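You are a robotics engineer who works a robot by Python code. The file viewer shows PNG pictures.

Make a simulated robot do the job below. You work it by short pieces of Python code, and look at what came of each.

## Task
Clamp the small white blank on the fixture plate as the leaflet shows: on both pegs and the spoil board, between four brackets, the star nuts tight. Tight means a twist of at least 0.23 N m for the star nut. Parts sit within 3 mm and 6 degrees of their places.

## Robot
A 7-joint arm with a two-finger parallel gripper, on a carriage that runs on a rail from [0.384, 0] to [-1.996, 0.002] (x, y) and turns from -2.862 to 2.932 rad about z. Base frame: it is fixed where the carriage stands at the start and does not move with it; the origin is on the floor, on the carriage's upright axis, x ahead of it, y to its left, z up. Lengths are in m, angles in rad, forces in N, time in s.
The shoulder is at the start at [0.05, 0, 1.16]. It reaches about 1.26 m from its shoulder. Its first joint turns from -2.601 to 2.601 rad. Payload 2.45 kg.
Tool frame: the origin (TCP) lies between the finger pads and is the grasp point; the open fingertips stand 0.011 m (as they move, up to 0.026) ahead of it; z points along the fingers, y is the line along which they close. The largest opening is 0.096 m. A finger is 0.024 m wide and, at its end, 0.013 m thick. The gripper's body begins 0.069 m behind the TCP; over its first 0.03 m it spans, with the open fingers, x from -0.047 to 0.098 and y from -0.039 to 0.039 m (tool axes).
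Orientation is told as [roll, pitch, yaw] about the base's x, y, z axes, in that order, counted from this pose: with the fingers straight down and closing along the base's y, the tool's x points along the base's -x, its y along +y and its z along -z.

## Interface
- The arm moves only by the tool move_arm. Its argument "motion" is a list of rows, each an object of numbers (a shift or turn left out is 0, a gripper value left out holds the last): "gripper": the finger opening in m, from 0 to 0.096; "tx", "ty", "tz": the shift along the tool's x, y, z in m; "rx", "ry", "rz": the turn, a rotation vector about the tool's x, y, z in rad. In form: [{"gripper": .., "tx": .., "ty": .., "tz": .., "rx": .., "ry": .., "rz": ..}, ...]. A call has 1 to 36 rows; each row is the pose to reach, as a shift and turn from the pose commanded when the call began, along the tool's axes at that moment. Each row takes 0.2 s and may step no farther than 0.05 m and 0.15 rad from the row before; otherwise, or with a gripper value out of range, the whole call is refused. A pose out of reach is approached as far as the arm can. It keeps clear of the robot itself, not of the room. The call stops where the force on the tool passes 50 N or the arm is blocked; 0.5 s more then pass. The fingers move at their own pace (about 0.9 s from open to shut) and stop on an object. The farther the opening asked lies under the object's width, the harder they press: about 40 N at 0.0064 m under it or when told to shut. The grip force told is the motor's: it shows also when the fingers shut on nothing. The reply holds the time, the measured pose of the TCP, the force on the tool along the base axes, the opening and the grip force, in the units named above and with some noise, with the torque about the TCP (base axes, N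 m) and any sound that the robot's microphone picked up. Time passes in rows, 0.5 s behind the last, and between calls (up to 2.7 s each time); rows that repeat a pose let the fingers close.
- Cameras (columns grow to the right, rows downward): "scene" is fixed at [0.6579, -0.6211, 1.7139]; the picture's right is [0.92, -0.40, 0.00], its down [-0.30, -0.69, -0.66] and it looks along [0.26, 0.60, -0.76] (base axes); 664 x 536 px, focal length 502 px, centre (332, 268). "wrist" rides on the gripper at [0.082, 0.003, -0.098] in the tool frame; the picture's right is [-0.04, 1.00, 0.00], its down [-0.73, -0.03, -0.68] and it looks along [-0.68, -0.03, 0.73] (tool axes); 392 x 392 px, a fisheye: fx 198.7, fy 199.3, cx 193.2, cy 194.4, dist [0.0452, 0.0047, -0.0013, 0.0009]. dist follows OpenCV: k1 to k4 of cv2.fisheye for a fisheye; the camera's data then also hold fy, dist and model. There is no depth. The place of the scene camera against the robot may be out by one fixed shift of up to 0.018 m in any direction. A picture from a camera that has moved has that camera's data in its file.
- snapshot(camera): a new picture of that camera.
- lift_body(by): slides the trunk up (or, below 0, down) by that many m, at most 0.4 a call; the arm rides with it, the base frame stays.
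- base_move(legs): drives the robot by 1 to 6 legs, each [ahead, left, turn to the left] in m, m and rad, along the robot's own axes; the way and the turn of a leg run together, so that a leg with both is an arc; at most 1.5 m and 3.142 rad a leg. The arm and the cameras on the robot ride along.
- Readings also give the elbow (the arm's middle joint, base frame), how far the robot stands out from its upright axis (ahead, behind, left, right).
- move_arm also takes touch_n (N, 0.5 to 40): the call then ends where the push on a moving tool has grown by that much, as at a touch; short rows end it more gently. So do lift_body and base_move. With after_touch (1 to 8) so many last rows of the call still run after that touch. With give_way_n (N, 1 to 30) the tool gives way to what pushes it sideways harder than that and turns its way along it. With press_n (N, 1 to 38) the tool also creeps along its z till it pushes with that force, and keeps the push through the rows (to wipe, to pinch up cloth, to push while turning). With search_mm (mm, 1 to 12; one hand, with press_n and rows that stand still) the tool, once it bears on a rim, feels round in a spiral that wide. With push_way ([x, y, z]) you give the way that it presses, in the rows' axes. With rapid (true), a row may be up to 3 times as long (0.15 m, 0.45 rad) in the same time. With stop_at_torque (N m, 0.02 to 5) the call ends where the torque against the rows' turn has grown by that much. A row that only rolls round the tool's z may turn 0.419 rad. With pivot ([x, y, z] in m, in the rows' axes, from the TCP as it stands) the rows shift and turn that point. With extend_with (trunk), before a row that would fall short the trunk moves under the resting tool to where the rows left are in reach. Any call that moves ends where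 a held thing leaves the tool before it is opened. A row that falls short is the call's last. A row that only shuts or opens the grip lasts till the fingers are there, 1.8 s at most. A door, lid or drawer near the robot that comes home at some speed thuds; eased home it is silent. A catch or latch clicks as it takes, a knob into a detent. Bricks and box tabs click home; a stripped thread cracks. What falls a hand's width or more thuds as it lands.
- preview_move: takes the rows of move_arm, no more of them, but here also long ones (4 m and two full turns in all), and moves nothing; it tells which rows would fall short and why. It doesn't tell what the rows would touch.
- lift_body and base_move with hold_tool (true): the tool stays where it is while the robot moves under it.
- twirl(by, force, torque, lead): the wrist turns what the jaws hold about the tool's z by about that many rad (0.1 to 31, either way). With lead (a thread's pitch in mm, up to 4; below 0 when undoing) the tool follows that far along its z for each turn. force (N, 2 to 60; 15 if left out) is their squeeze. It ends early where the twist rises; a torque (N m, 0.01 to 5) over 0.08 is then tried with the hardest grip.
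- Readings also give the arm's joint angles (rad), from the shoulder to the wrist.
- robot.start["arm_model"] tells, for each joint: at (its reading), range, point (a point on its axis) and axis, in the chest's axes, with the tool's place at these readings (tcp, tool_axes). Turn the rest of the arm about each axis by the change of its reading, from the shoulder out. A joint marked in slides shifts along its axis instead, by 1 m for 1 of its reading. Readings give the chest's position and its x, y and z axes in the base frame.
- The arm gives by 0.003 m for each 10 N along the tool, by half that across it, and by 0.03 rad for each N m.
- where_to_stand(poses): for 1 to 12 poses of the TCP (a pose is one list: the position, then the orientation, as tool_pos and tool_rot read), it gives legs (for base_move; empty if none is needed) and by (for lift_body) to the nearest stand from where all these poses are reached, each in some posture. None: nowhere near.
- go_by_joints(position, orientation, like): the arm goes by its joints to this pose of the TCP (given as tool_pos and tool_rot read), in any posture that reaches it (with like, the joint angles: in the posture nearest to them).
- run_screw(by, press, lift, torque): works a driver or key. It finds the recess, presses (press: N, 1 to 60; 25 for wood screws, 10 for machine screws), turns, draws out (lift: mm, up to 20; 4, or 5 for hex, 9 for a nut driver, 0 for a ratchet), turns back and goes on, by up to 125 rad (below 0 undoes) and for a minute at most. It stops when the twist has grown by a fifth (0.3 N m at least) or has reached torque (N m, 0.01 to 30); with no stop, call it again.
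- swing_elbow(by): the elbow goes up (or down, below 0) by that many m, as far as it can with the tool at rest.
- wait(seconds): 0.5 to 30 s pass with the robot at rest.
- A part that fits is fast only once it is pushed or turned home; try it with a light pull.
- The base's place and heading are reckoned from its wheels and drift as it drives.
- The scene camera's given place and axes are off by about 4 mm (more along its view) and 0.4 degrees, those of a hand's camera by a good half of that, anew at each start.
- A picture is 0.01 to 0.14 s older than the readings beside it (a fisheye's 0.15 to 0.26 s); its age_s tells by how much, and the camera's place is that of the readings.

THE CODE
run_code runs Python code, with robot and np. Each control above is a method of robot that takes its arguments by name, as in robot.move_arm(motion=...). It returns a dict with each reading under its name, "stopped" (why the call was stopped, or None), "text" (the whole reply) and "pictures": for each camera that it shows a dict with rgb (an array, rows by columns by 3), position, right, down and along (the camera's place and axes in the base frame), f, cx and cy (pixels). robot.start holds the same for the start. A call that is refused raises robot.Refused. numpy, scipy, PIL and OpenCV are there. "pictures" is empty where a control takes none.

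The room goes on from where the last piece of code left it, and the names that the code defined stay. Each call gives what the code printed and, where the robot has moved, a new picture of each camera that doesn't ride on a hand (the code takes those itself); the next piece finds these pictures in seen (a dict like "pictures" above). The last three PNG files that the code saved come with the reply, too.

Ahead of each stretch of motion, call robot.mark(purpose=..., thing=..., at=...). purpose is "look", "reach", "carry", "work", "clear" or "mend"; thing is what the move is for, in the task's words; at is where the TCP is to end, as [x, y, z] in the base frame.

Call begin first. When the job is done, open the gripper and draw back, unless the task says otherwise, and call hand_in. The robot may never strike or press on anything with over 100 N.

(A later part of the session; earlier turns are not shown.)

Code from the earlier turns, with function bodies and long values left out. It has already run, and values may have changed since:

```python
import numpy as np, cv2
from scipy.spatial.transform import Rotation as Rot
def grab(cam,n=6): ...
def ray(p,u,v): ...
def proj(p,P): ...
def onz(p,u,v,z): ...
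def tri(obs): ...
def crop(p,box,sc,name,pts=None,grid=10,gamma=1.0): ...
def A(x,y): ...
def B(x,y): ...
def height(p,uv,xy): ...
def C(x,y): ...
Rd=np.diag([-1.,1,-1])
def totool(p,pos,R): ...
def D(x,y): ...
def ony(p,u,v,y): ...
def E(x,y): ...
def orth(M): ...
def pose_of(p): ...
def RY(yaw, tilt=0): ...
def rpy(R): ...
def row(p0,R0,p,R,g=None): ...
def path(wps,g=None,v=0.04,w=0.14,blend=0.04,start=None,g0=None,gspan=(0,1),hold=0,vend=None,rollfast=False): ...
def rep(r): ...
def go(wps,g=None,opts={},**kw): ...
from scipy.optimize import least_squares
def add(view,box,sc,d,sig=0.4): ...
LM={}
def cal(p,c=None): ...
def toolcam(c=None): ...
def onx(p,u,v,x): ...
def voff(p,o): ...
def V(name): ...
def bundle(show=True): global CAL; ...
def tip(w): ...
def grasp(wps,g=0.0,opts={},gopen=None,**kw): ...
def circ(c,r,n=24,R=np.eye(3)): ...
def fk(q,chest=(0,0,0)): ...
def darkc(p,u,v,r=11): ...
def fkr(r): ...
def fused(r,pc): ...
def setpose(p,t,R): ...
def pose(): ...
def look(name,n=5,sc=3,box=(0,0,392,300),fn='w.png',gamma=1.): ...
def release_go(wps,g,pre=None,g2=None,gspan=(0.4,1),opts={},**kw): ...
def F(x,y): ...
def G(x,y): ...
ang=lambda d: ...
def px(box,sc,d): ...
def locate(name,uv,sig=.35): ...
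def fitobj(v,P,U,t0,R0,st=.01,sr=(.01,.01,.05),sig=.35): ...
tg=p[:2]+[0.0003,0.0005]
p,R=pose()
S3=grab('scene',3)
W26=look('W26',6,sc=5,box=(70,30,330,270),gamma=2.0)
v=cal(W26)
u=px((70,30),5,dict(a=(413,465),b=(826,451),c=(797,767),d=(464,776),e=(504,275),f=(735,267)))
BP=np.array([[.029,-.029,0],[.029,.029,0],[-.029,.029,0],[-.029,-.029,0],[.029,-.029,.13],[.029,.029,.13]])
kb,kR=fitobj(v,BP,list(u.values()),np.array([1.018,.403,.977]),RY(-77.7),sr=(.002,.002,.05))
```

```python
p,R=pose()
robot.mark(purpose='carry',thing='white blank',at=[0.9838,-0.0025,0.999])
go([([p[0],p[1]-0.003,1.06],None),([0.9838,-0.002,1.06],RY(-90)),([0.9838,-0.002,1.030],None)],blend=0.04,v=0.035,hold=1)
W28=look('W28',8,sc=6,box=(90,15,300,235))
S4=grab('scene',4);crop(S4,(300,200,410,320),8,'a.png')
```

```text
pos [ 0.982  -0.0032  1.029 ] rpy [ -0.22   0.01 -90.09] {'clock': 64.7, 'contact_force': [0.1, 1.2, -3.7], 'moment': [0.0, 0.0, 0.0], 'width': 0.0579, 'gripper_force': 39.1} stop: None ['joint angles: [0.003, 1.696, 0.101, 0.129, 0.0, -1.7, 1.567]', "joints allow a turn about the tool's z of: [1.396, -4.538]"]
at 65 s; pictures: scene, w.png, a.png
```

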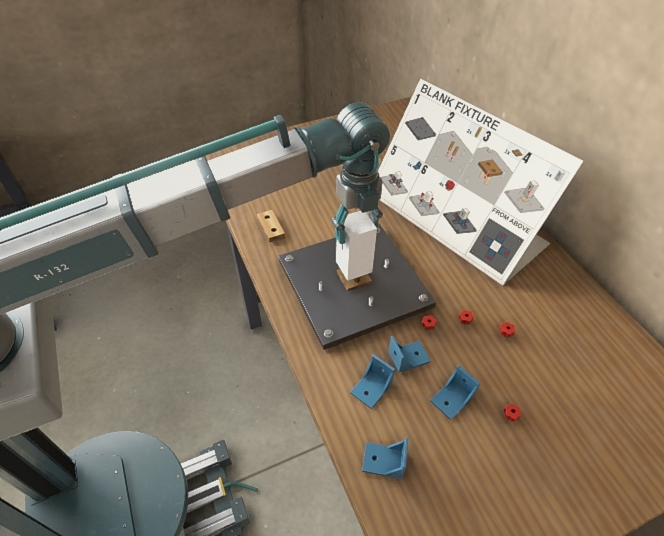

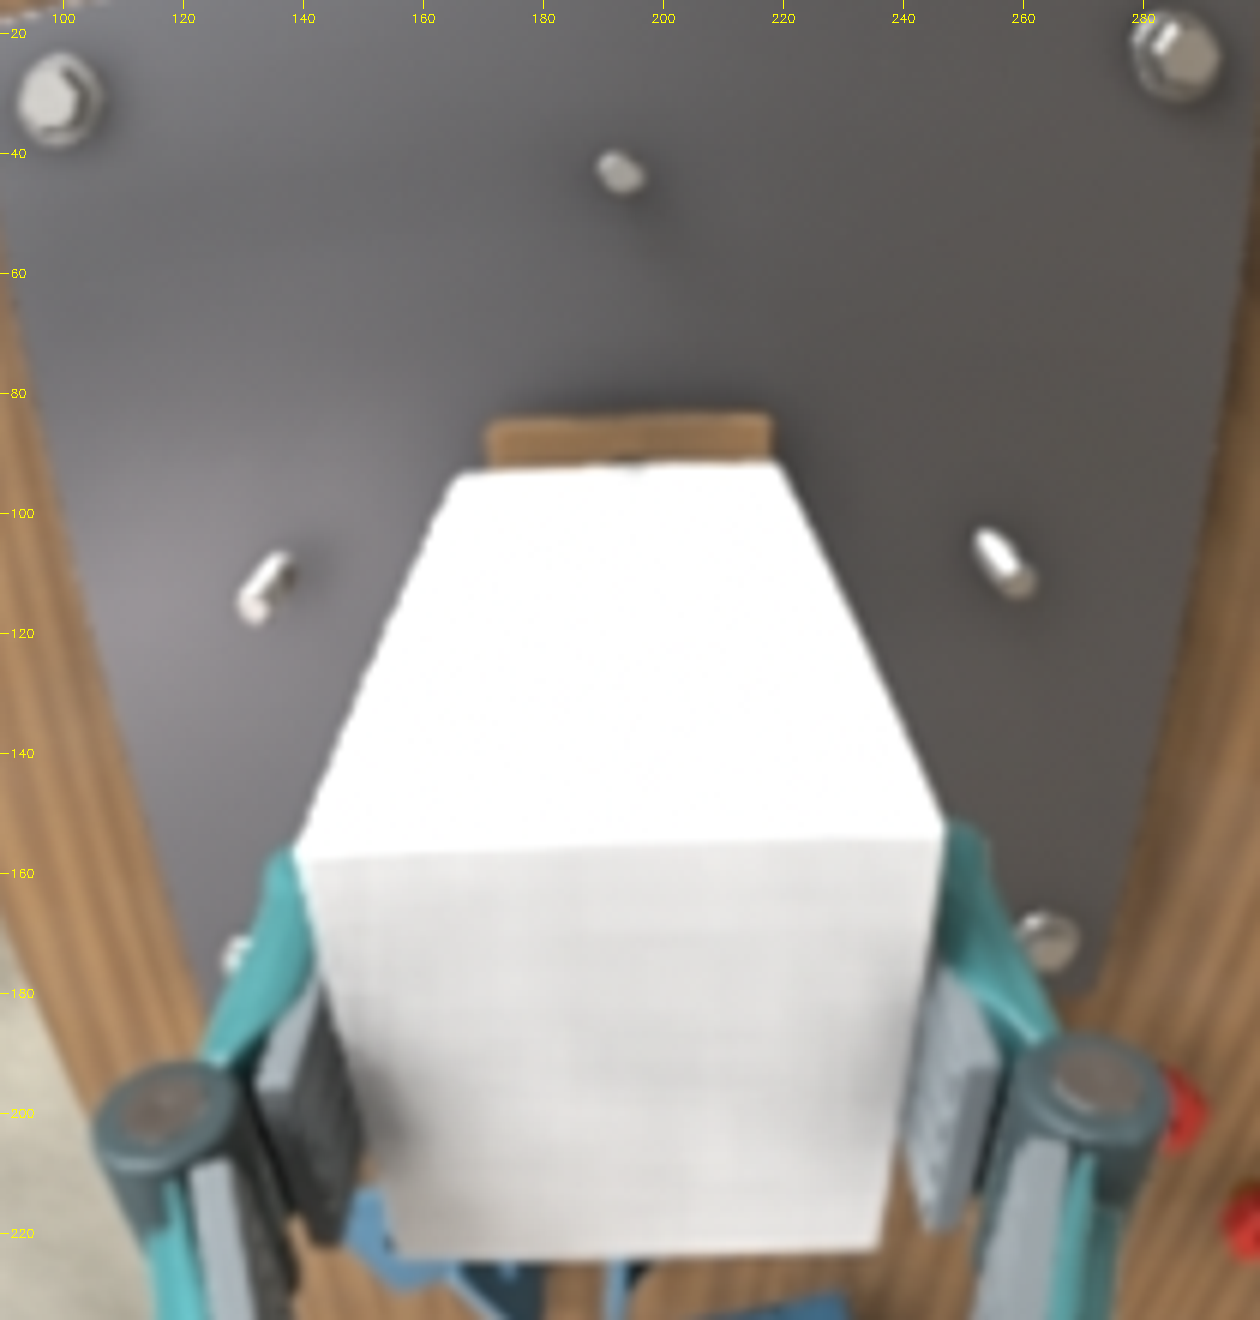

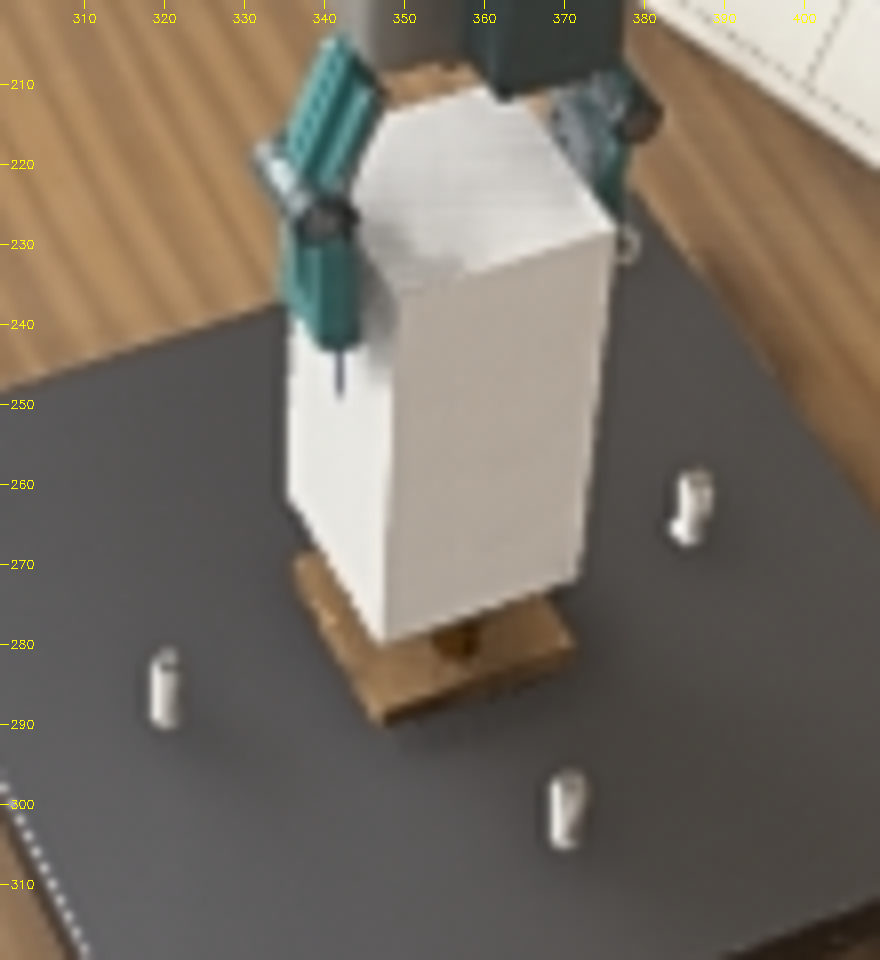

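```python
T=toolcam()
u=px((100,70),6,dict(a=(234,527),b=(886,507),c=(820,919),d=(339,929),e=(395,146),f=(720,133)))
kb,kR=fitobj(T,BP,list(u.values()),np.array([0,0,-.005]),np.eye(3),sr=(.004,.006,.005))
foot=kb+kR@[0,0,.13];print('foot in tool',foot)
d=dict(studL=(622,175),studN=(253,608),studF=(1019,583),boltNL=(48,100),boltFL=(1192,58),boltFR=(1052,948),cFR=(1094,991))
t,R=locate('W28',px((90,15),6,d))
print('foot',t+R@foot,rpy(R@kR))
v=V('W28');b=px((90,15),6,dict(a=(487,421),b=(770,411)));print('board edge',[onz(v,*q,.865) for q in b.values()])
d25=dict(studL=(640,160),studN=(20,976));locate('W25',px((85,30),6,d25))
v=V('W25');print('pegs',[onz(v,*q,.8915) for q in px((85,30),6,dict(a=(651,843),b=(664,1054))).values()],'board edge',[onz(v,*q,.865) for q in px((85,30),6,dict(a=(394,620),b=(906,600))).values()])
```

```text
fit [-0.0012 -0.0003 -0.0069] rot deg [0.08 0.53 0.  ] res [ 0.2 -0.1 -0.1 -0.5 -0.5  0.2  0.2  0.7  0.5 -0.1 -0.2 -0. ]
foot in tool [ 0.     -0.0005  0.1231]
locate [ 0.9819 -0.0037  1.0289] [ -0.2   -0.08 -90.11] shift mm [-0.2 -0.5 -0. ] res [ 0.1 -0.4  0.3 -0.   0.3 -0.3  0.3  0.2 -0.6 -0.3 -0.8  1.1  0.3  0. ]
foot [ 0.9809 -0.0038  0.9059] [ -0.2796   0.4513 -90.1104]
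board edge [array([0.9533, 0.0267, 0.865 ]), array([1.0127, 0.0266, 0.865 ])]
locate [0.9828 0.0015 0.8927] [  0.13   0.19 -90.11] shift mm [-0.5 -0.3 -0.9] res [ 0.1  0.2 -0.2 -0.2]
pegs [array([0.9821, 0.0133, 0.8915]), array([ 0.9824, -0.017 ,  0.8915])] board edge [array([0.9533, 0.0274, 0.865 ]), array([1.0117, 0.0275, 0.865 ])]
at 65 s; pictures: none, as the robot has not moved
```

```python
Rt=Rot.from_euler('xyz',[0.15,-0.25,-90.1],degrees=True).as_matrix()@Rd
tgt=np.array([0.9829,-0.0022,0.8965])-Rt@foot
go([(tgt,Rt)],v=0.006,start=(t,R),hold=2)
W29=look('W29',8,sc=6,box=(90,15,300,235))
```

```text
pos [ 0.9818 -0.0007  1.0181] rpy [  0.26  -0.17 -90.1 ] {'clock': 65.9, 'contact_force': [0.1, 0.2, -3.6], 'moment': [0.01, 0.04, -0.02], 'width': 0.0579, 'gripper_force': 39.3} stop: None ['mean force: [0.21, 0.39, -3.48]', 'joint angles: [-0.002, 1.681, 0.099, 0.127, -0.003, -1.676, 1.573]', "joints allow a turn about the tool's z of: [1.396, -4.538]"]
at 66 s; pictures: scene, w.png
```

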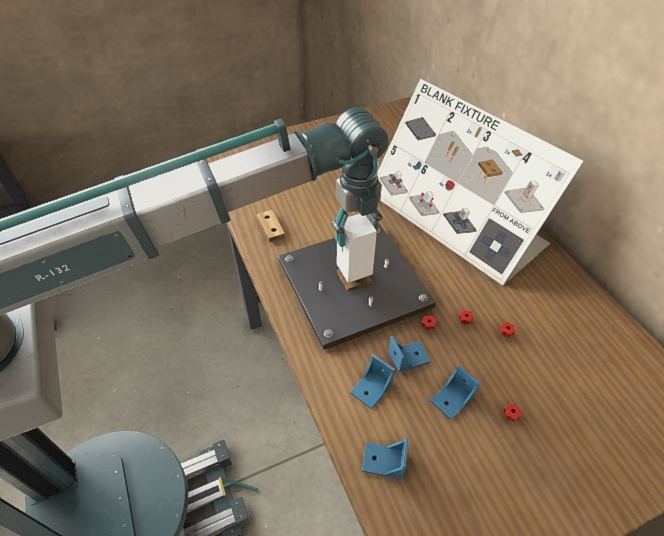

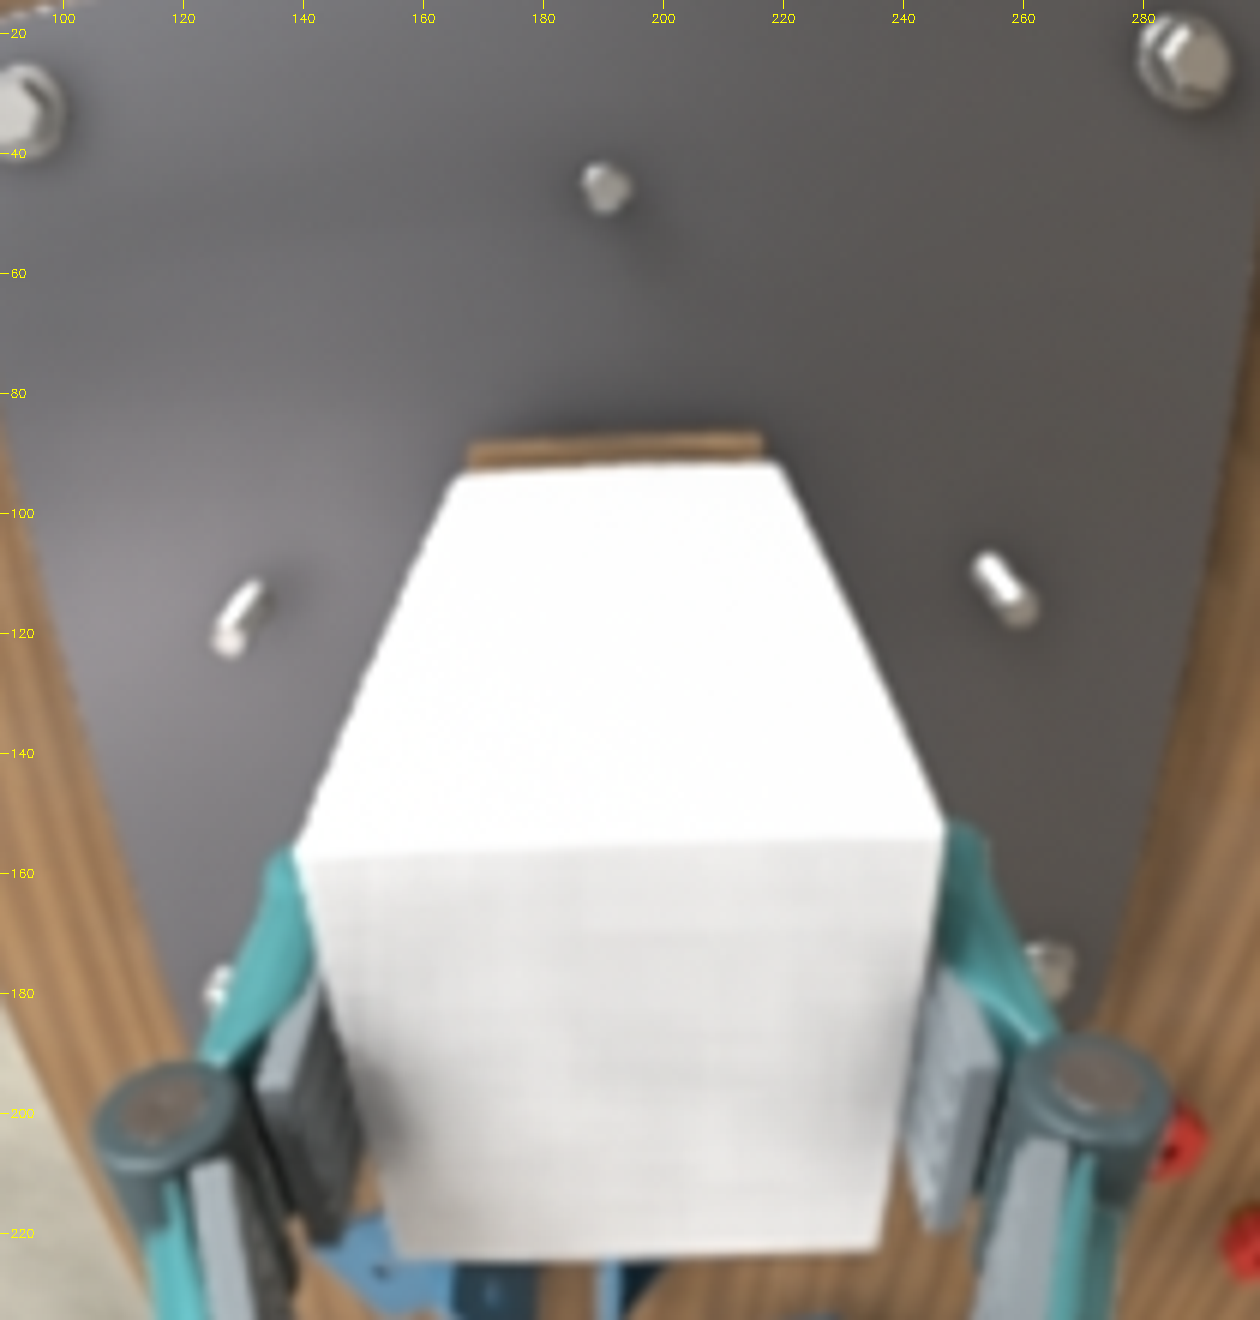

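```python
d=dict(studL=(607,191),studN=(227,642),studF=(1020,611),boltNL=(10,114),boltFL=(1201,64))
t,R=locate('W29',px((90,15),6,d))
ft=t+R@foot;print('foot',ft)
v=V('W29');print('board edge',[onz(v,*q,.865) for q in px((90,15),6,dict(a=(469,442),b=(763,431))).values()])
dl=np.array([0.9829,-0.0022])-ft[:2];print(dl)
r=go([(t+[*dl,-0.001],R),(t+[*dl,-0.025],None)],v=0.004,start=(t,R),blend=0,opts=dict(touch_n=6))
W30=look('W30',4,sc=6,box=(90,15,300,235))
S5=grab('scene',4);crop(S5,(300,200,410,320),8,'a.png')
```

```text
locate [ 0.9835 -0.001   1.0169] [  0.28  -0.19 -90.04] shift mm [ 1.7 -0.3 -1.2] res [ 0.1 -0.5  0.2  0.   0.3  0.1  0.   0.3 -0.5  0.1]
foot [ 0.9836 -0.0014  0.8939]
board edge [array([0.9536, 0.0274, 0.865 ]), array([1.0129, 0.0272, 0.865 ])]
[-0.0007 -0.0008]
pos [ 0.9828 -0.0009  0.9989] rpy [  0.28  -0.2  -90.09] {'clock': 68.3, 'contact_force': [0.4, 0.5, -1.8], 'moment': [-0.03, 0.05, 0.04], 'width': 0.0579, 'gripper_force': 40.0} stop: stopped in row 9: the force on the tool changed by as much as was asked; the commanded pose now lies on the row's line, as far along as the tool got ['joint angles: [-0.002, 1.653, 0.099, 0.127, -0.003, -1.648, 1.573]', "joints allow a turn about the tool's z of: [1.396, -4.538]", "stopped in row 9: the force on the tool changed by as much as was asked; the commanded pose now lies on the row's line, as far along as the tool got"]
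at 68 s; pictures: scene, w.png, a.png
```

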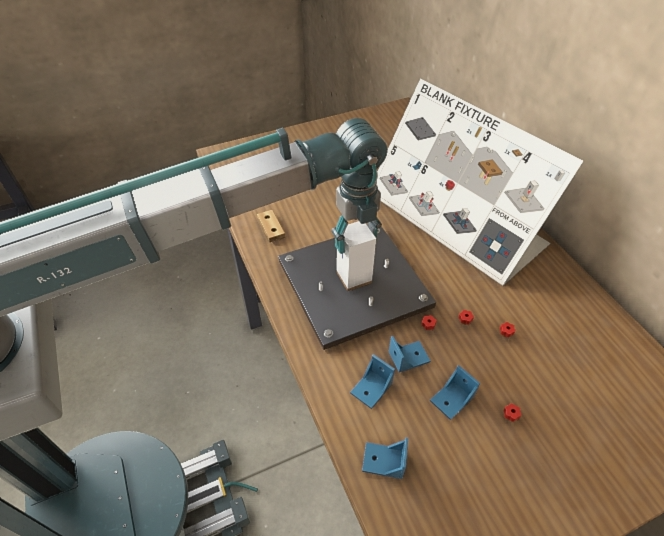

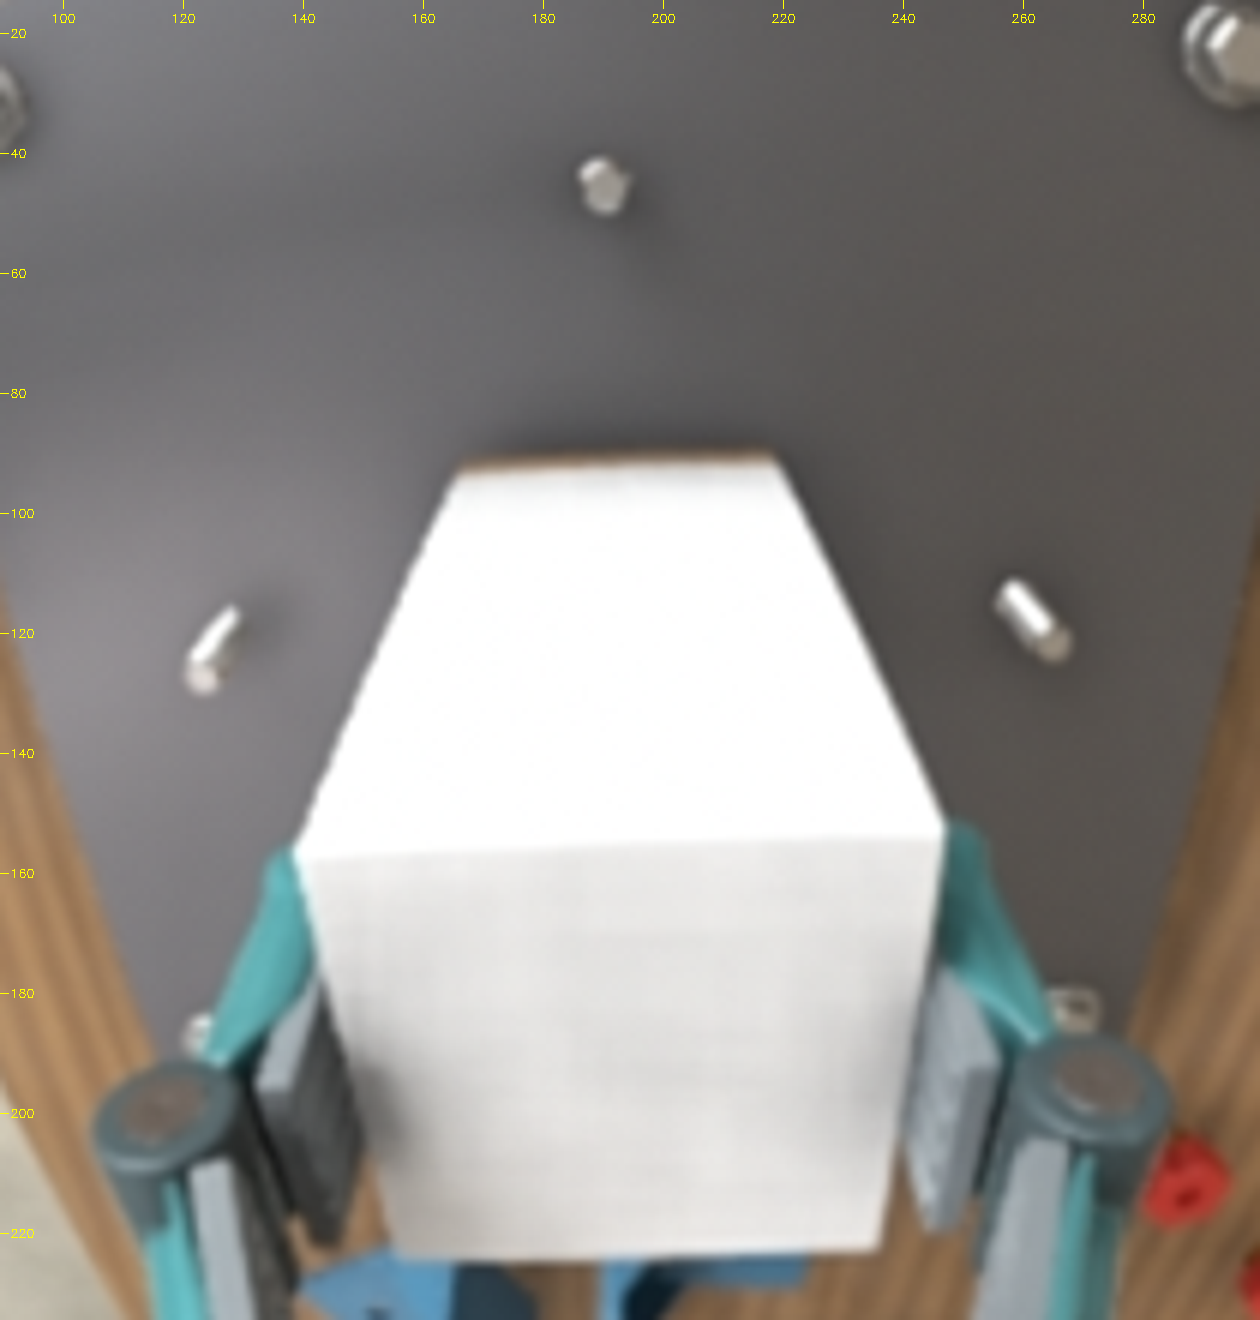

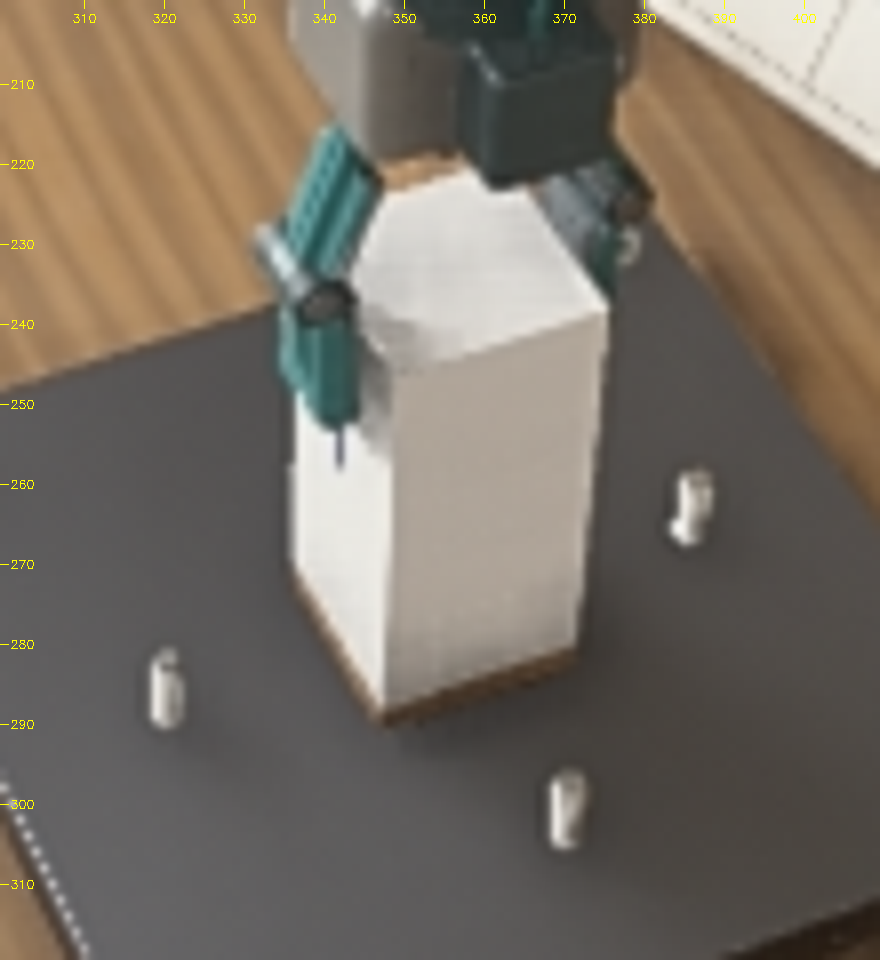

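```python
SV=V('S');ZT=0.8468
def bframe(x,y,a,z=None):
    R=Rot.from_euler('z',a,degrees=True).as_matrix();return np.array([x,y,ZT if z is None else z]),R
def bpts(g):
    Lf,Wd,th,H,ah,Lg=g;w=Wd/2
    return dict(fp=[Lf,w,th],fm=[Lf,-w,th],h=[ah,0,th],tp=[0,w,H],tm=[0,-w,H],bp=[0,w,0],bm=[0,-w,0],gp=[Lg,w,th],gm=[Lg,-w,th],ip=[th,w,H],im=[th,-w,H],fbp=[Lf,w,0],fbm=[Lf,-w,0])
BO={'b1':dict(fp=(474,244),fm=(545,367),h=(460,320),tp=(306,216),tm=(372,345),bp=(291,305),bm=(357,433)),
'b2':dict(fm=(61,553),fp=(189,649),h=(157,558),tm=(199,325),tp=(329,412)),
'b3':dict(fm=(540,600),fp=(665,714),h=(639,619),tm=(710,390),tp=(840,500)),
'b4':dict(fm=(158,853),fp=(133,1025),h=(206,947),tm=(408,826),tp=(393,1003),bp=(374,1073),gp=(268,1047),gm=(287,877))}
def f(x):
    P=bpts(x[:6]);r=[]
    for i,(n,o) in enumerate(BO.items()):
        t,R=bframe(*x[6+3*i:9+3*i])
        for k,q in o.items(): r+=list(proj(SV,t+R@P[k])[0]-C(*q))
    return r
s=least_squares(f,[.068,.05,.005,.055,.05,.035,.968,-.217,-3,.935,-.233,206,1.063,-.318,198,.89,-.397,146]);BG=s.x[:6];BR=dict(zip(BO,s.x[6:].reshape(4,3)))
print(BG,BR,np.abs(s.fun).max())
pts=[]
for n in BR:
    t,R=bframe(*BR[n]);pts+=list(proj(SV,t+np.array(list(bpts(BG).values()))@R.T))
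NUT={k:onz(SV,*C(*q),.866) for k,q in dict(nut1=(536,125),nut2=(761,92),nut3=(1009,166),nut4=(1039,665)).items()};print(NUT)
crop(S5,(340,300,540,490),6,'a.png',pts=pts+list(proj(SV,list(NUT.values()))))
```

```text
[0.0675 0.0498 0.0029 0.0537 0.0497 0.0295] {'b1': array([ 0.9692, -0.214 , -4.4193]), 'b2': array([  0.9327,  -0.232 , 206.5513]), 'b3': array([  1.0618,  -0.3185, 197.3371]), 'b4': array([  0.8875,  -0.3967, 145.5104])} 0.37207306926336514
{'nut1': array([ 1.0744, -0.1696,  0.866 ]), 'nut2': array([ 1.1525, -0.1895,  0.866 ]), 'nut3': array([ 1.2117, -0.2497,  0.866 ]), 'nut4': array([ 1.1091, -0.4002,  0.866 ])}
at 68 s; pictures: a.png
```

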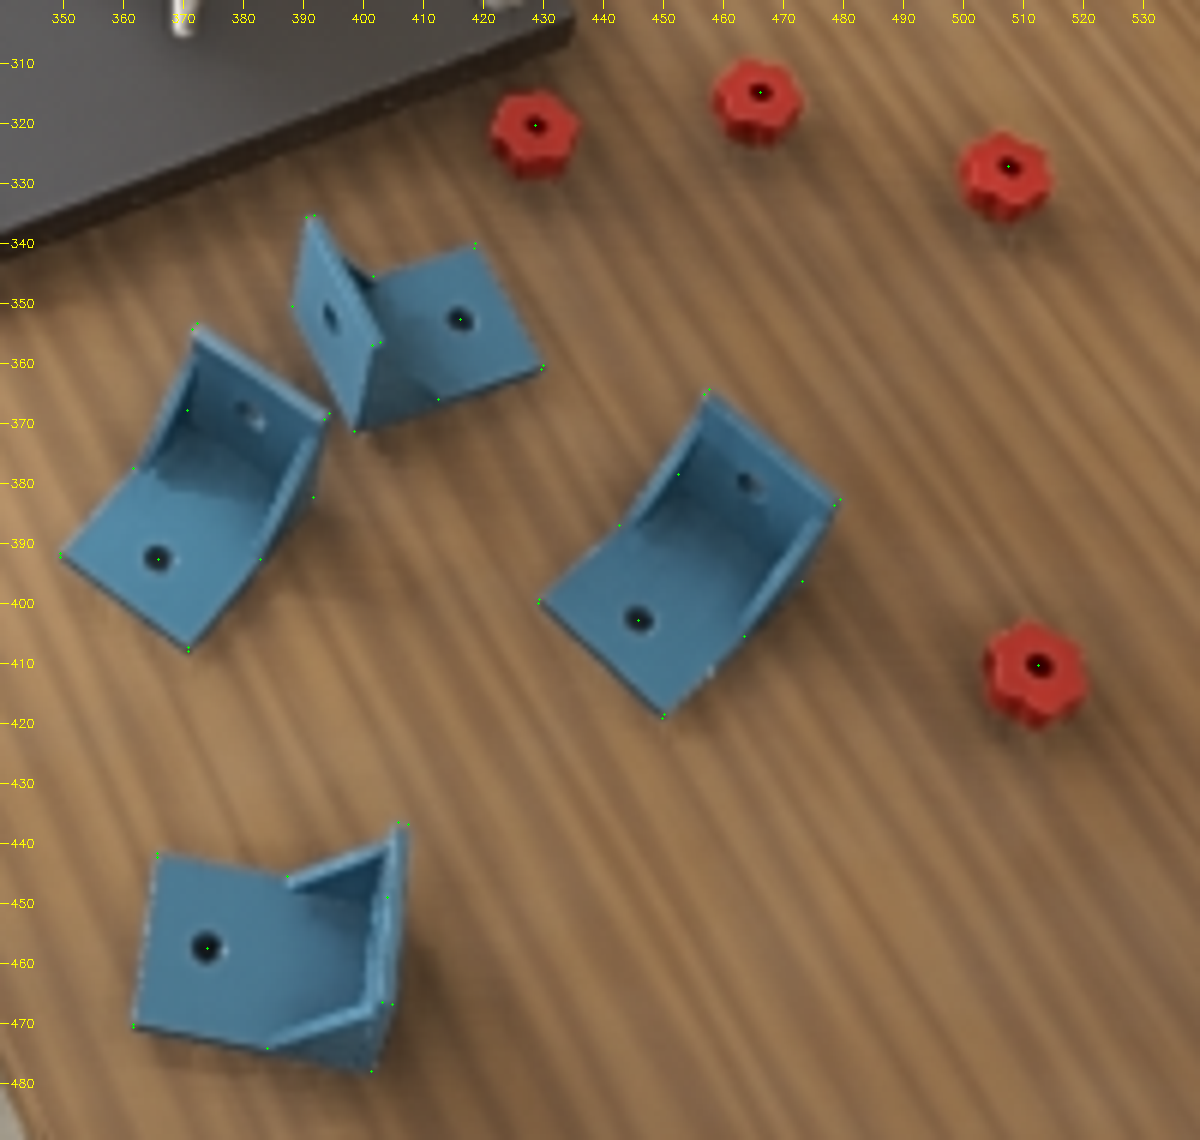

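```python
ZP=0.865;PC=np.array([0.9836,-0.003])
def boxpts(x,y,z,d=.004):
    g=np.meshgrid(*[np.linspace(a,b,max(2,int(abs(b-a)/d)+1)) for a,b in(x,y,z)]);return np.stack([k.ravel() for k in g],1)
def cylpts(r,z0,z1): return np.vstack([circ([0,0,z],r,36) for z in np.linspace(z0,z1,10)])
BODY=np.vstack([boxpts((-.026,.026),(-.039,.039),(-.125,-.078)),boxpts((-.047,-.026),(-.016,.016),(-.116,-.079)),boxpts((-.016,.016),(-.02,.02),(-.08,-.069)),boxpts((.075,.1),(-.018,.022),(-.125,-.094)),cylpts(.038,-.17,-.125),cylpts(.06,-.26,-.175)])
def handpts(w):
    t=tip(w);P=[BODY]
    for s in(1,-1):
        P+=[boxpts((-.012,.012),(s*w/2,s*(w/2+.014)),(t-.04,t)),boxpts((-.0135,.0135),(s*w/2,s*(w/2+.021)),(t-.057,t-.038)),boxpts((-.012,.012),(s*.01,s*max(.031,w/2+.018)),(-.075,t-.057))]
    return np.vstack(P)
def sdbox(P,c,h,R=np.eye(3)):
    q=np.abs((P-c)@R)-h;return np.linalg.norm(np.maximum(q,0),axis=1)+np.minimum(q.max(1),0)
BZ={n:ZT for n in BR}
def obstacles(skip=()):
    O={'blank':([0.983,-0.0022,.935],[.029,.029,.07],np.eye(3)),'plate':([*PC,.856],[.13,.13,.009],np.eye(3)),'table':([1.1,0,ZT-.05],[1,1,.05],np.eye(3))}
    for k in 'NFLR':O['stud'+k]=([*LM['stud'+k][:2],.877],[.004,.004,.012],np.eye(3))
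    for n in BR:
        t,R=bframe(*BR[n],BZ[n]);O[n+'u']=(t+R@[.004,0,.027],[.004,.025,.027],R);O[n+'f']=(t+R@[.034,0,.002],[.034,.025,.002],R)
        for s in(1,-1):
            for j,(a,h) in enumerate([(.012,.044),(.018,.032),(.024,.022),(.030,.013)]):O[n+'g%d%d'%(s,j)]=(t+R@[a/2,s*.023,h/2],[a/2,.002,h/2],R)
    for k,q in NUT.items():O[k]=(q-[0,0,.009],[.014,.014,.009],np.eye(3))
    return {k:v for k,v in O.items() if not k.startswith(tuple(skip))} if skip else O
def clear(poses,w,held=None,skip=()):
    H=handpts(w) if held is None else np.vstack([handpts(w),held]);res={}
    O=obstacles(skip)
    for i,(p,R) in enumerate(poses):
        P=p+H@R.T
        for k,(c,h,Q) in O.items():
            d=sdbox(P,np.array(c),np.array(h),Q).min()
            if d<res.get(k,(9,))[0]:res[k]=(d,i)
    return [(k,round(float(d)*1000,1),i) for k,(d,i) in sorted(res.items(),key=lambda x:x[1][0])[:5]]
def rowposes(rows,start):
    p0,R0=start
    return [(p0+R0@[r.get(k,0) for k in('tx','ty','tz')],R0@Rot.from_rotvec([r.get(k,0) for k in('rx','ry','rz')]).as_matrix()) for r in rows]
def bgrasp(x,y,a,z,tilt):
    t,Q=bframe(x,y,a,z);R=RY(a-180,tilt) if tilt>0 else RY(a,tilt)
    return t+Q@[.015,0,.0125]-R[:,2]*.0255,R
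def bslot(k):
    a=dict(N=180,F=0,L=90,R=270)[k]-0.1;s=LM['stud'+k];return s[0]-.05*np.cos(np.radians(a)),s[1]-.05*np.sin(np.radians(a)),a
BPTS=np.vstack([boxpts((0,.068),(-.025,.025),(0,.003)),boxpts((0,.004),(-.025,.025),(0,.054))])
st=pose()
for n,k,tl in [('b4','L',21),('b1','F',-24),('b2','N',21),('b3','R',21)]:
    g=bgrasp(*BR[n],ZT,tl);h=bgrasp(*bslot(k),ZP,tl)
    print(n,g[0],clear([g],.07,skip=(n,)),'\n ',k,h[0],clear([h],.062,skip=(n,)))
    for q,up in((g,0),(g,.05),(h,0),(h,.04),(h,.06)): print('   ',robot.preview_move(motion=[row(*st,q[0]+[0,0,up],q[1])])['text'])
```

```text
b4 [ 0.8676 -0.383   0.8831] [('table', 13.3, 0), ('b2f', 56.9, 0), ('b2g13', 75.9, 0), ('b2g12', 76.9, 0), ('b2g11', 79.1, 0)] 
  L [0.9838 0.0512 0.9013] [('blank', 5.5, 0), ('plate', 11.6, 0), ('table', 29.8, 0), ('studL', 29.9, 0), ('studF', 43.5, 0)]
    every row is in reach
    every row is in reach
    every row is in reach
    every row is in reach
    every row is in reach
b1 [ 0.9945 -0.216   0.8826] [('table', 12.6, 0), ('b2g11', 28.5, 0), ('b2u', 28.5, 0), ('b2g10', 28.5, 0), ('b2g12', 28.5, 0)] 
  F [ 1.0387 -0.0029  0.9008] [('blank', 7.1, 0), ('plate', 10.9, 0), ('table', 29.1, 0), ('studF', 29.4, 0), ('studL', 43.8, 0)]
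    every row is in reach
    every row is in reach
    every row is in reach
    every row is in reach
    every row is in reach
b2 [ 0.9111 -0.2428  0.8831] [('table', 13.3, 0), ('b1g-12', 36.1, 0), ('b1g-11', 36.1, 0), ('b1u', 36.1, 0), ('b1g-10', 36.1, 0)] 
  N [ 0.9295 -0.0031  0.9013] [('blank', 5.5, 0), ('plate', 11.6, 0), ('table', 29.8, 0), ('studN', 29.9, 0), ('studR', 43.7, 0)]
    every row is in reach
    every row is in reach
    every row is in reach
    every row is in reach
    every row is in reach
b3 [ 1.0388 -0.3257  0.8831] [('table', 13.3, 0), ('nut4', 31.0, 0), ('b1f', 34.7, 0), ('b4u', 39.1, 0), ('b1g-11', 45.0, 0)] 
  R [ 0.9834 -0.0571  0.9013] [('blank', 7.0, 0), ('plate', 11.6, 0), ('table', 29.8, 0), ('studR', 29.9, 0), ('studN', 43.7, 0)]
    every row is in reach
    every row is in reach
    every row is in reach
    every row is in reach
    every row is in reach
at 68 s; pictures: scene
```

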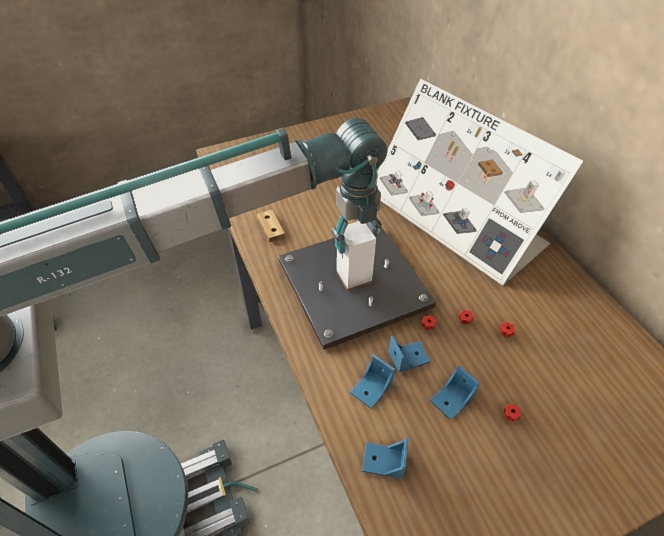

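```python
p,R=pose()
robot.mark(purpose='clear',thing='white blank',at=[p[0],p[1],1.055])
release_go([([p[0],p[1]-0.006,1.055],None)],0.074,v=0.035)
g=bgrasp(*BR['b4'],ZT,21)
robot.mark(purpose='reach',thing='first bracket',at=list(map(float,g[0])))
wps=[([0.95,-0.13,1.055],RY(-72,6)),(g[0]+[0,0,.085],g[1]),(g[0]+[0,0,.045],None)]
st=pose();rows=path(wps,0.07,hold=1,start=st);print(len(rows),clear(rowposes(rows,st),.074))
rep(robot.move_arm(motion=rows))
W31=look('W31',6,sc=7,box=(110,70,280,240))
```

```text
pos [ 0.9822 -0.0066  1.0533] rpy [  0.24  -0.18 -90.08] {'clock': 70.2, 'contact_force': [-0.4, -0.5, 0.6], 'moment': [-0.01, -0.02, -0.02], 'width': 0.0735, 'gripper_force': 0.1} stop: None ['joint angles: [0.007, 1.731, 0.103, 0.129, -0.003, -1.728, 1.564]', "joints allow a turn about the tool's z of: [1.396, -4.538]"]
14 [('b4u', 17.2, 12), ('b4g-10', 23.6, 12), ('b4g10', 23.6, 12), ('blank', 29.6, 0), ('b4g11', 31.6, 12)]
pos [ 0.8674 -0.3849  0.9274] rpy [  0.34 -20.98 -34.44] {'clock': 73.4, 'contact_force': [0.7, 0.7, 0.1], 'moment': [-0.02, -0.01, 0.01], 'width': 0.0697, 'gripper_force': 0.1} stop: None ['joint angles: [0.595, 1.522, 0.063, 0.087, 0.005, -1.155, 0.003]', "joints allow a turn about the tool's z of: [2.967, -2.967]"]
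at 73 s; pictures: scene, w.png
```

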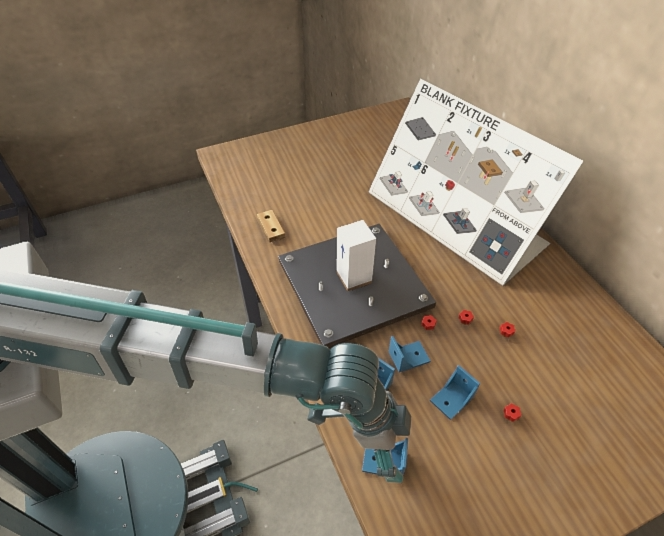

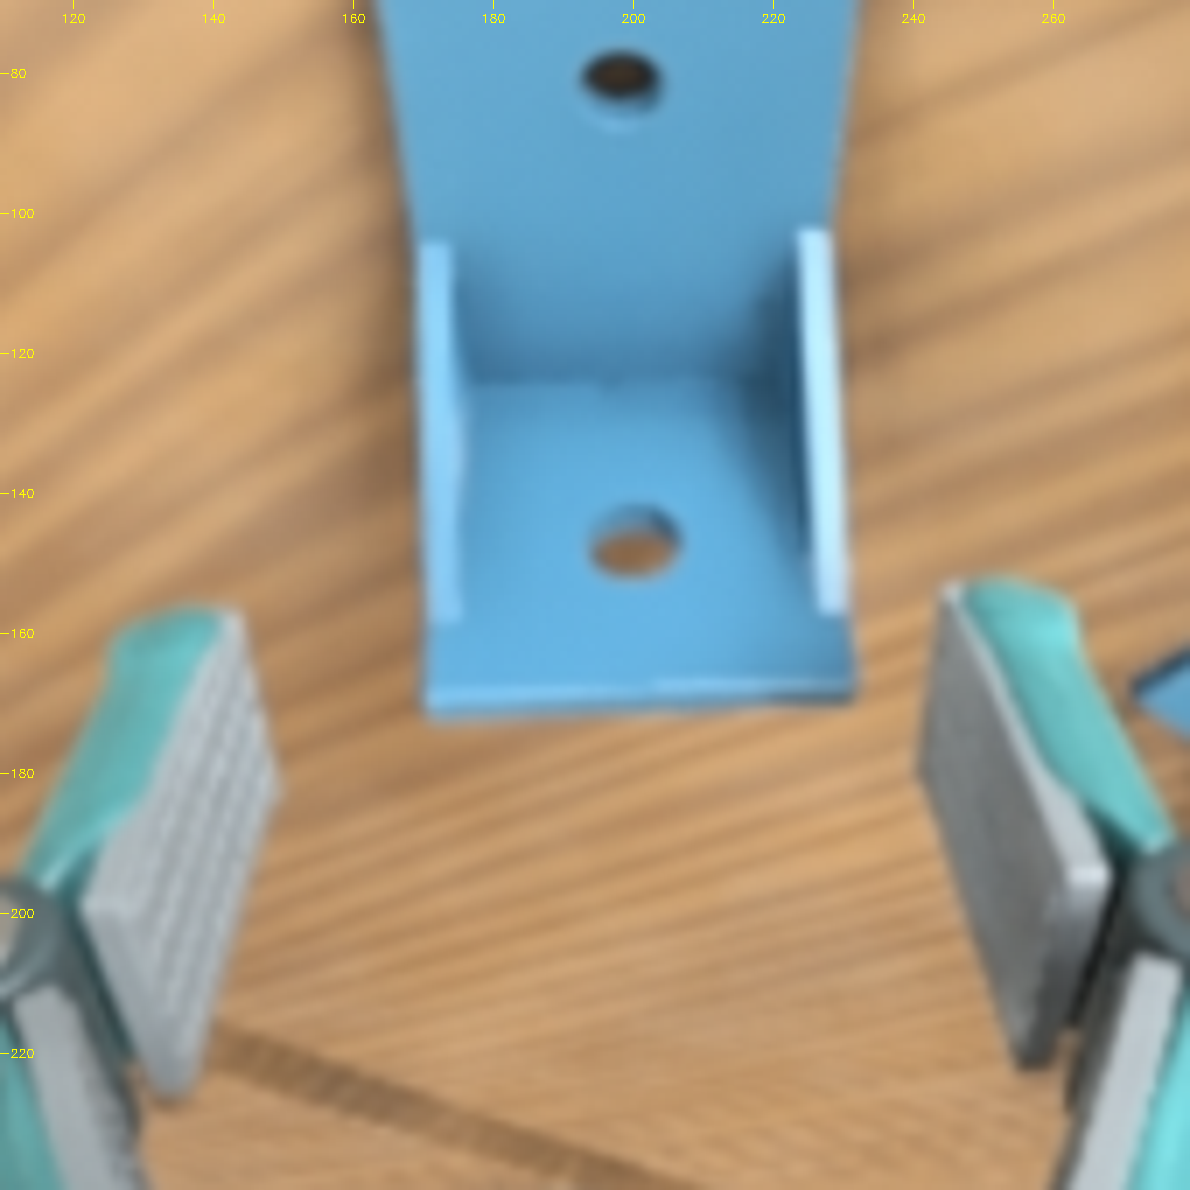

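```python
BB=(125,45,270,195)
t,Q=bframe(*BR['b4'])
crop(W31,BB,8,'w.png',pts=proj(cal(W31),t+np.array(list(bpts(BG).values()))@Q.T))
```

```text
at 73 s; pictures: w.png
```

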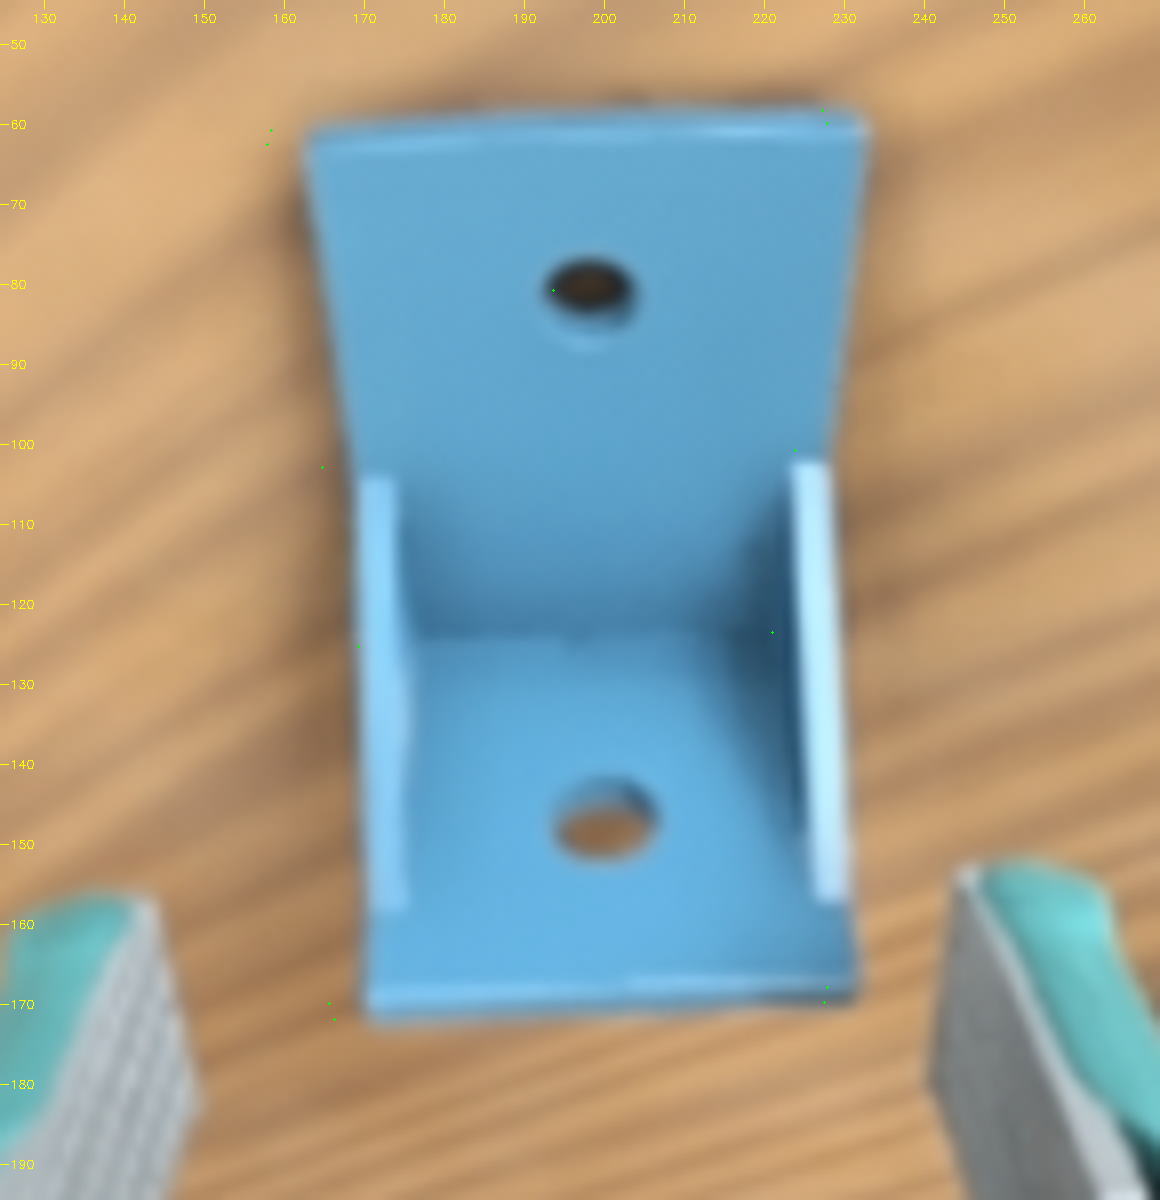

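```python
BG=np.array([.068,.05,.004,.054,.05,.029]);BM=bpts(BG)
u=px(BB,8,dict(fp=(301,152),fm=(874,134),h=(589,303),ip=(362,992),im=(863,972),tp=(367,1027),tm=(857,1003),gp=(355,477),gm=(830,460)))
t,Q=bframe(*BR['b4'])
t,Q=fitobj(cal(W31),[BM[k] for k in u],list(u.values()),t,Q,st=(.01,.01,.001),sr=(.002,.002,.03))
BR['b4']=np.array([t[0],t[1],ang(Q[:,0])]);print(BR['b4'])
g=bgrasp(*BR['b4'],ZT,21)
grasp([(g[0]+[0,0,.03],g[1]),g],v=0.018,blend=0.01)
W32=look('W32',6,sc=6,box=(100,50,290,250))
```

```text
fit [ 0.8904 -0.3944  0.8459] rot deg [ 0.02 -0.03  0.04] res [ 0.6 -0.5 -1.  -0.3  0.1 -0.6  0.2  0.7 -0.1  1.1  0.3 -1.   0.   0.   0.2  0.2 -0.2  0.5]
[  0.8904  -0.3944 145.5521]
pos [ 0.8718 -0.3793  0.8845] rpy [ -0.12 -21.1  -34.67] {'clock': 75.9, 'contact_force': [-0.8, 0.7, 0.1], 'moment': [0.06, 0.11, 0.01], 'width': 0.0498, 'gripper_force': 39.7} stop: None ['mean force: [-0.41, -0.12, 0.06]', 'joint angles: [0.579, 1.452, 0.065, 0.089, -0.012, -1.084, 0.028]', "joints allow a turn about the tool's z of: [2.967, -2.967]"]
at 76 s; pictures: scene, w.png
```

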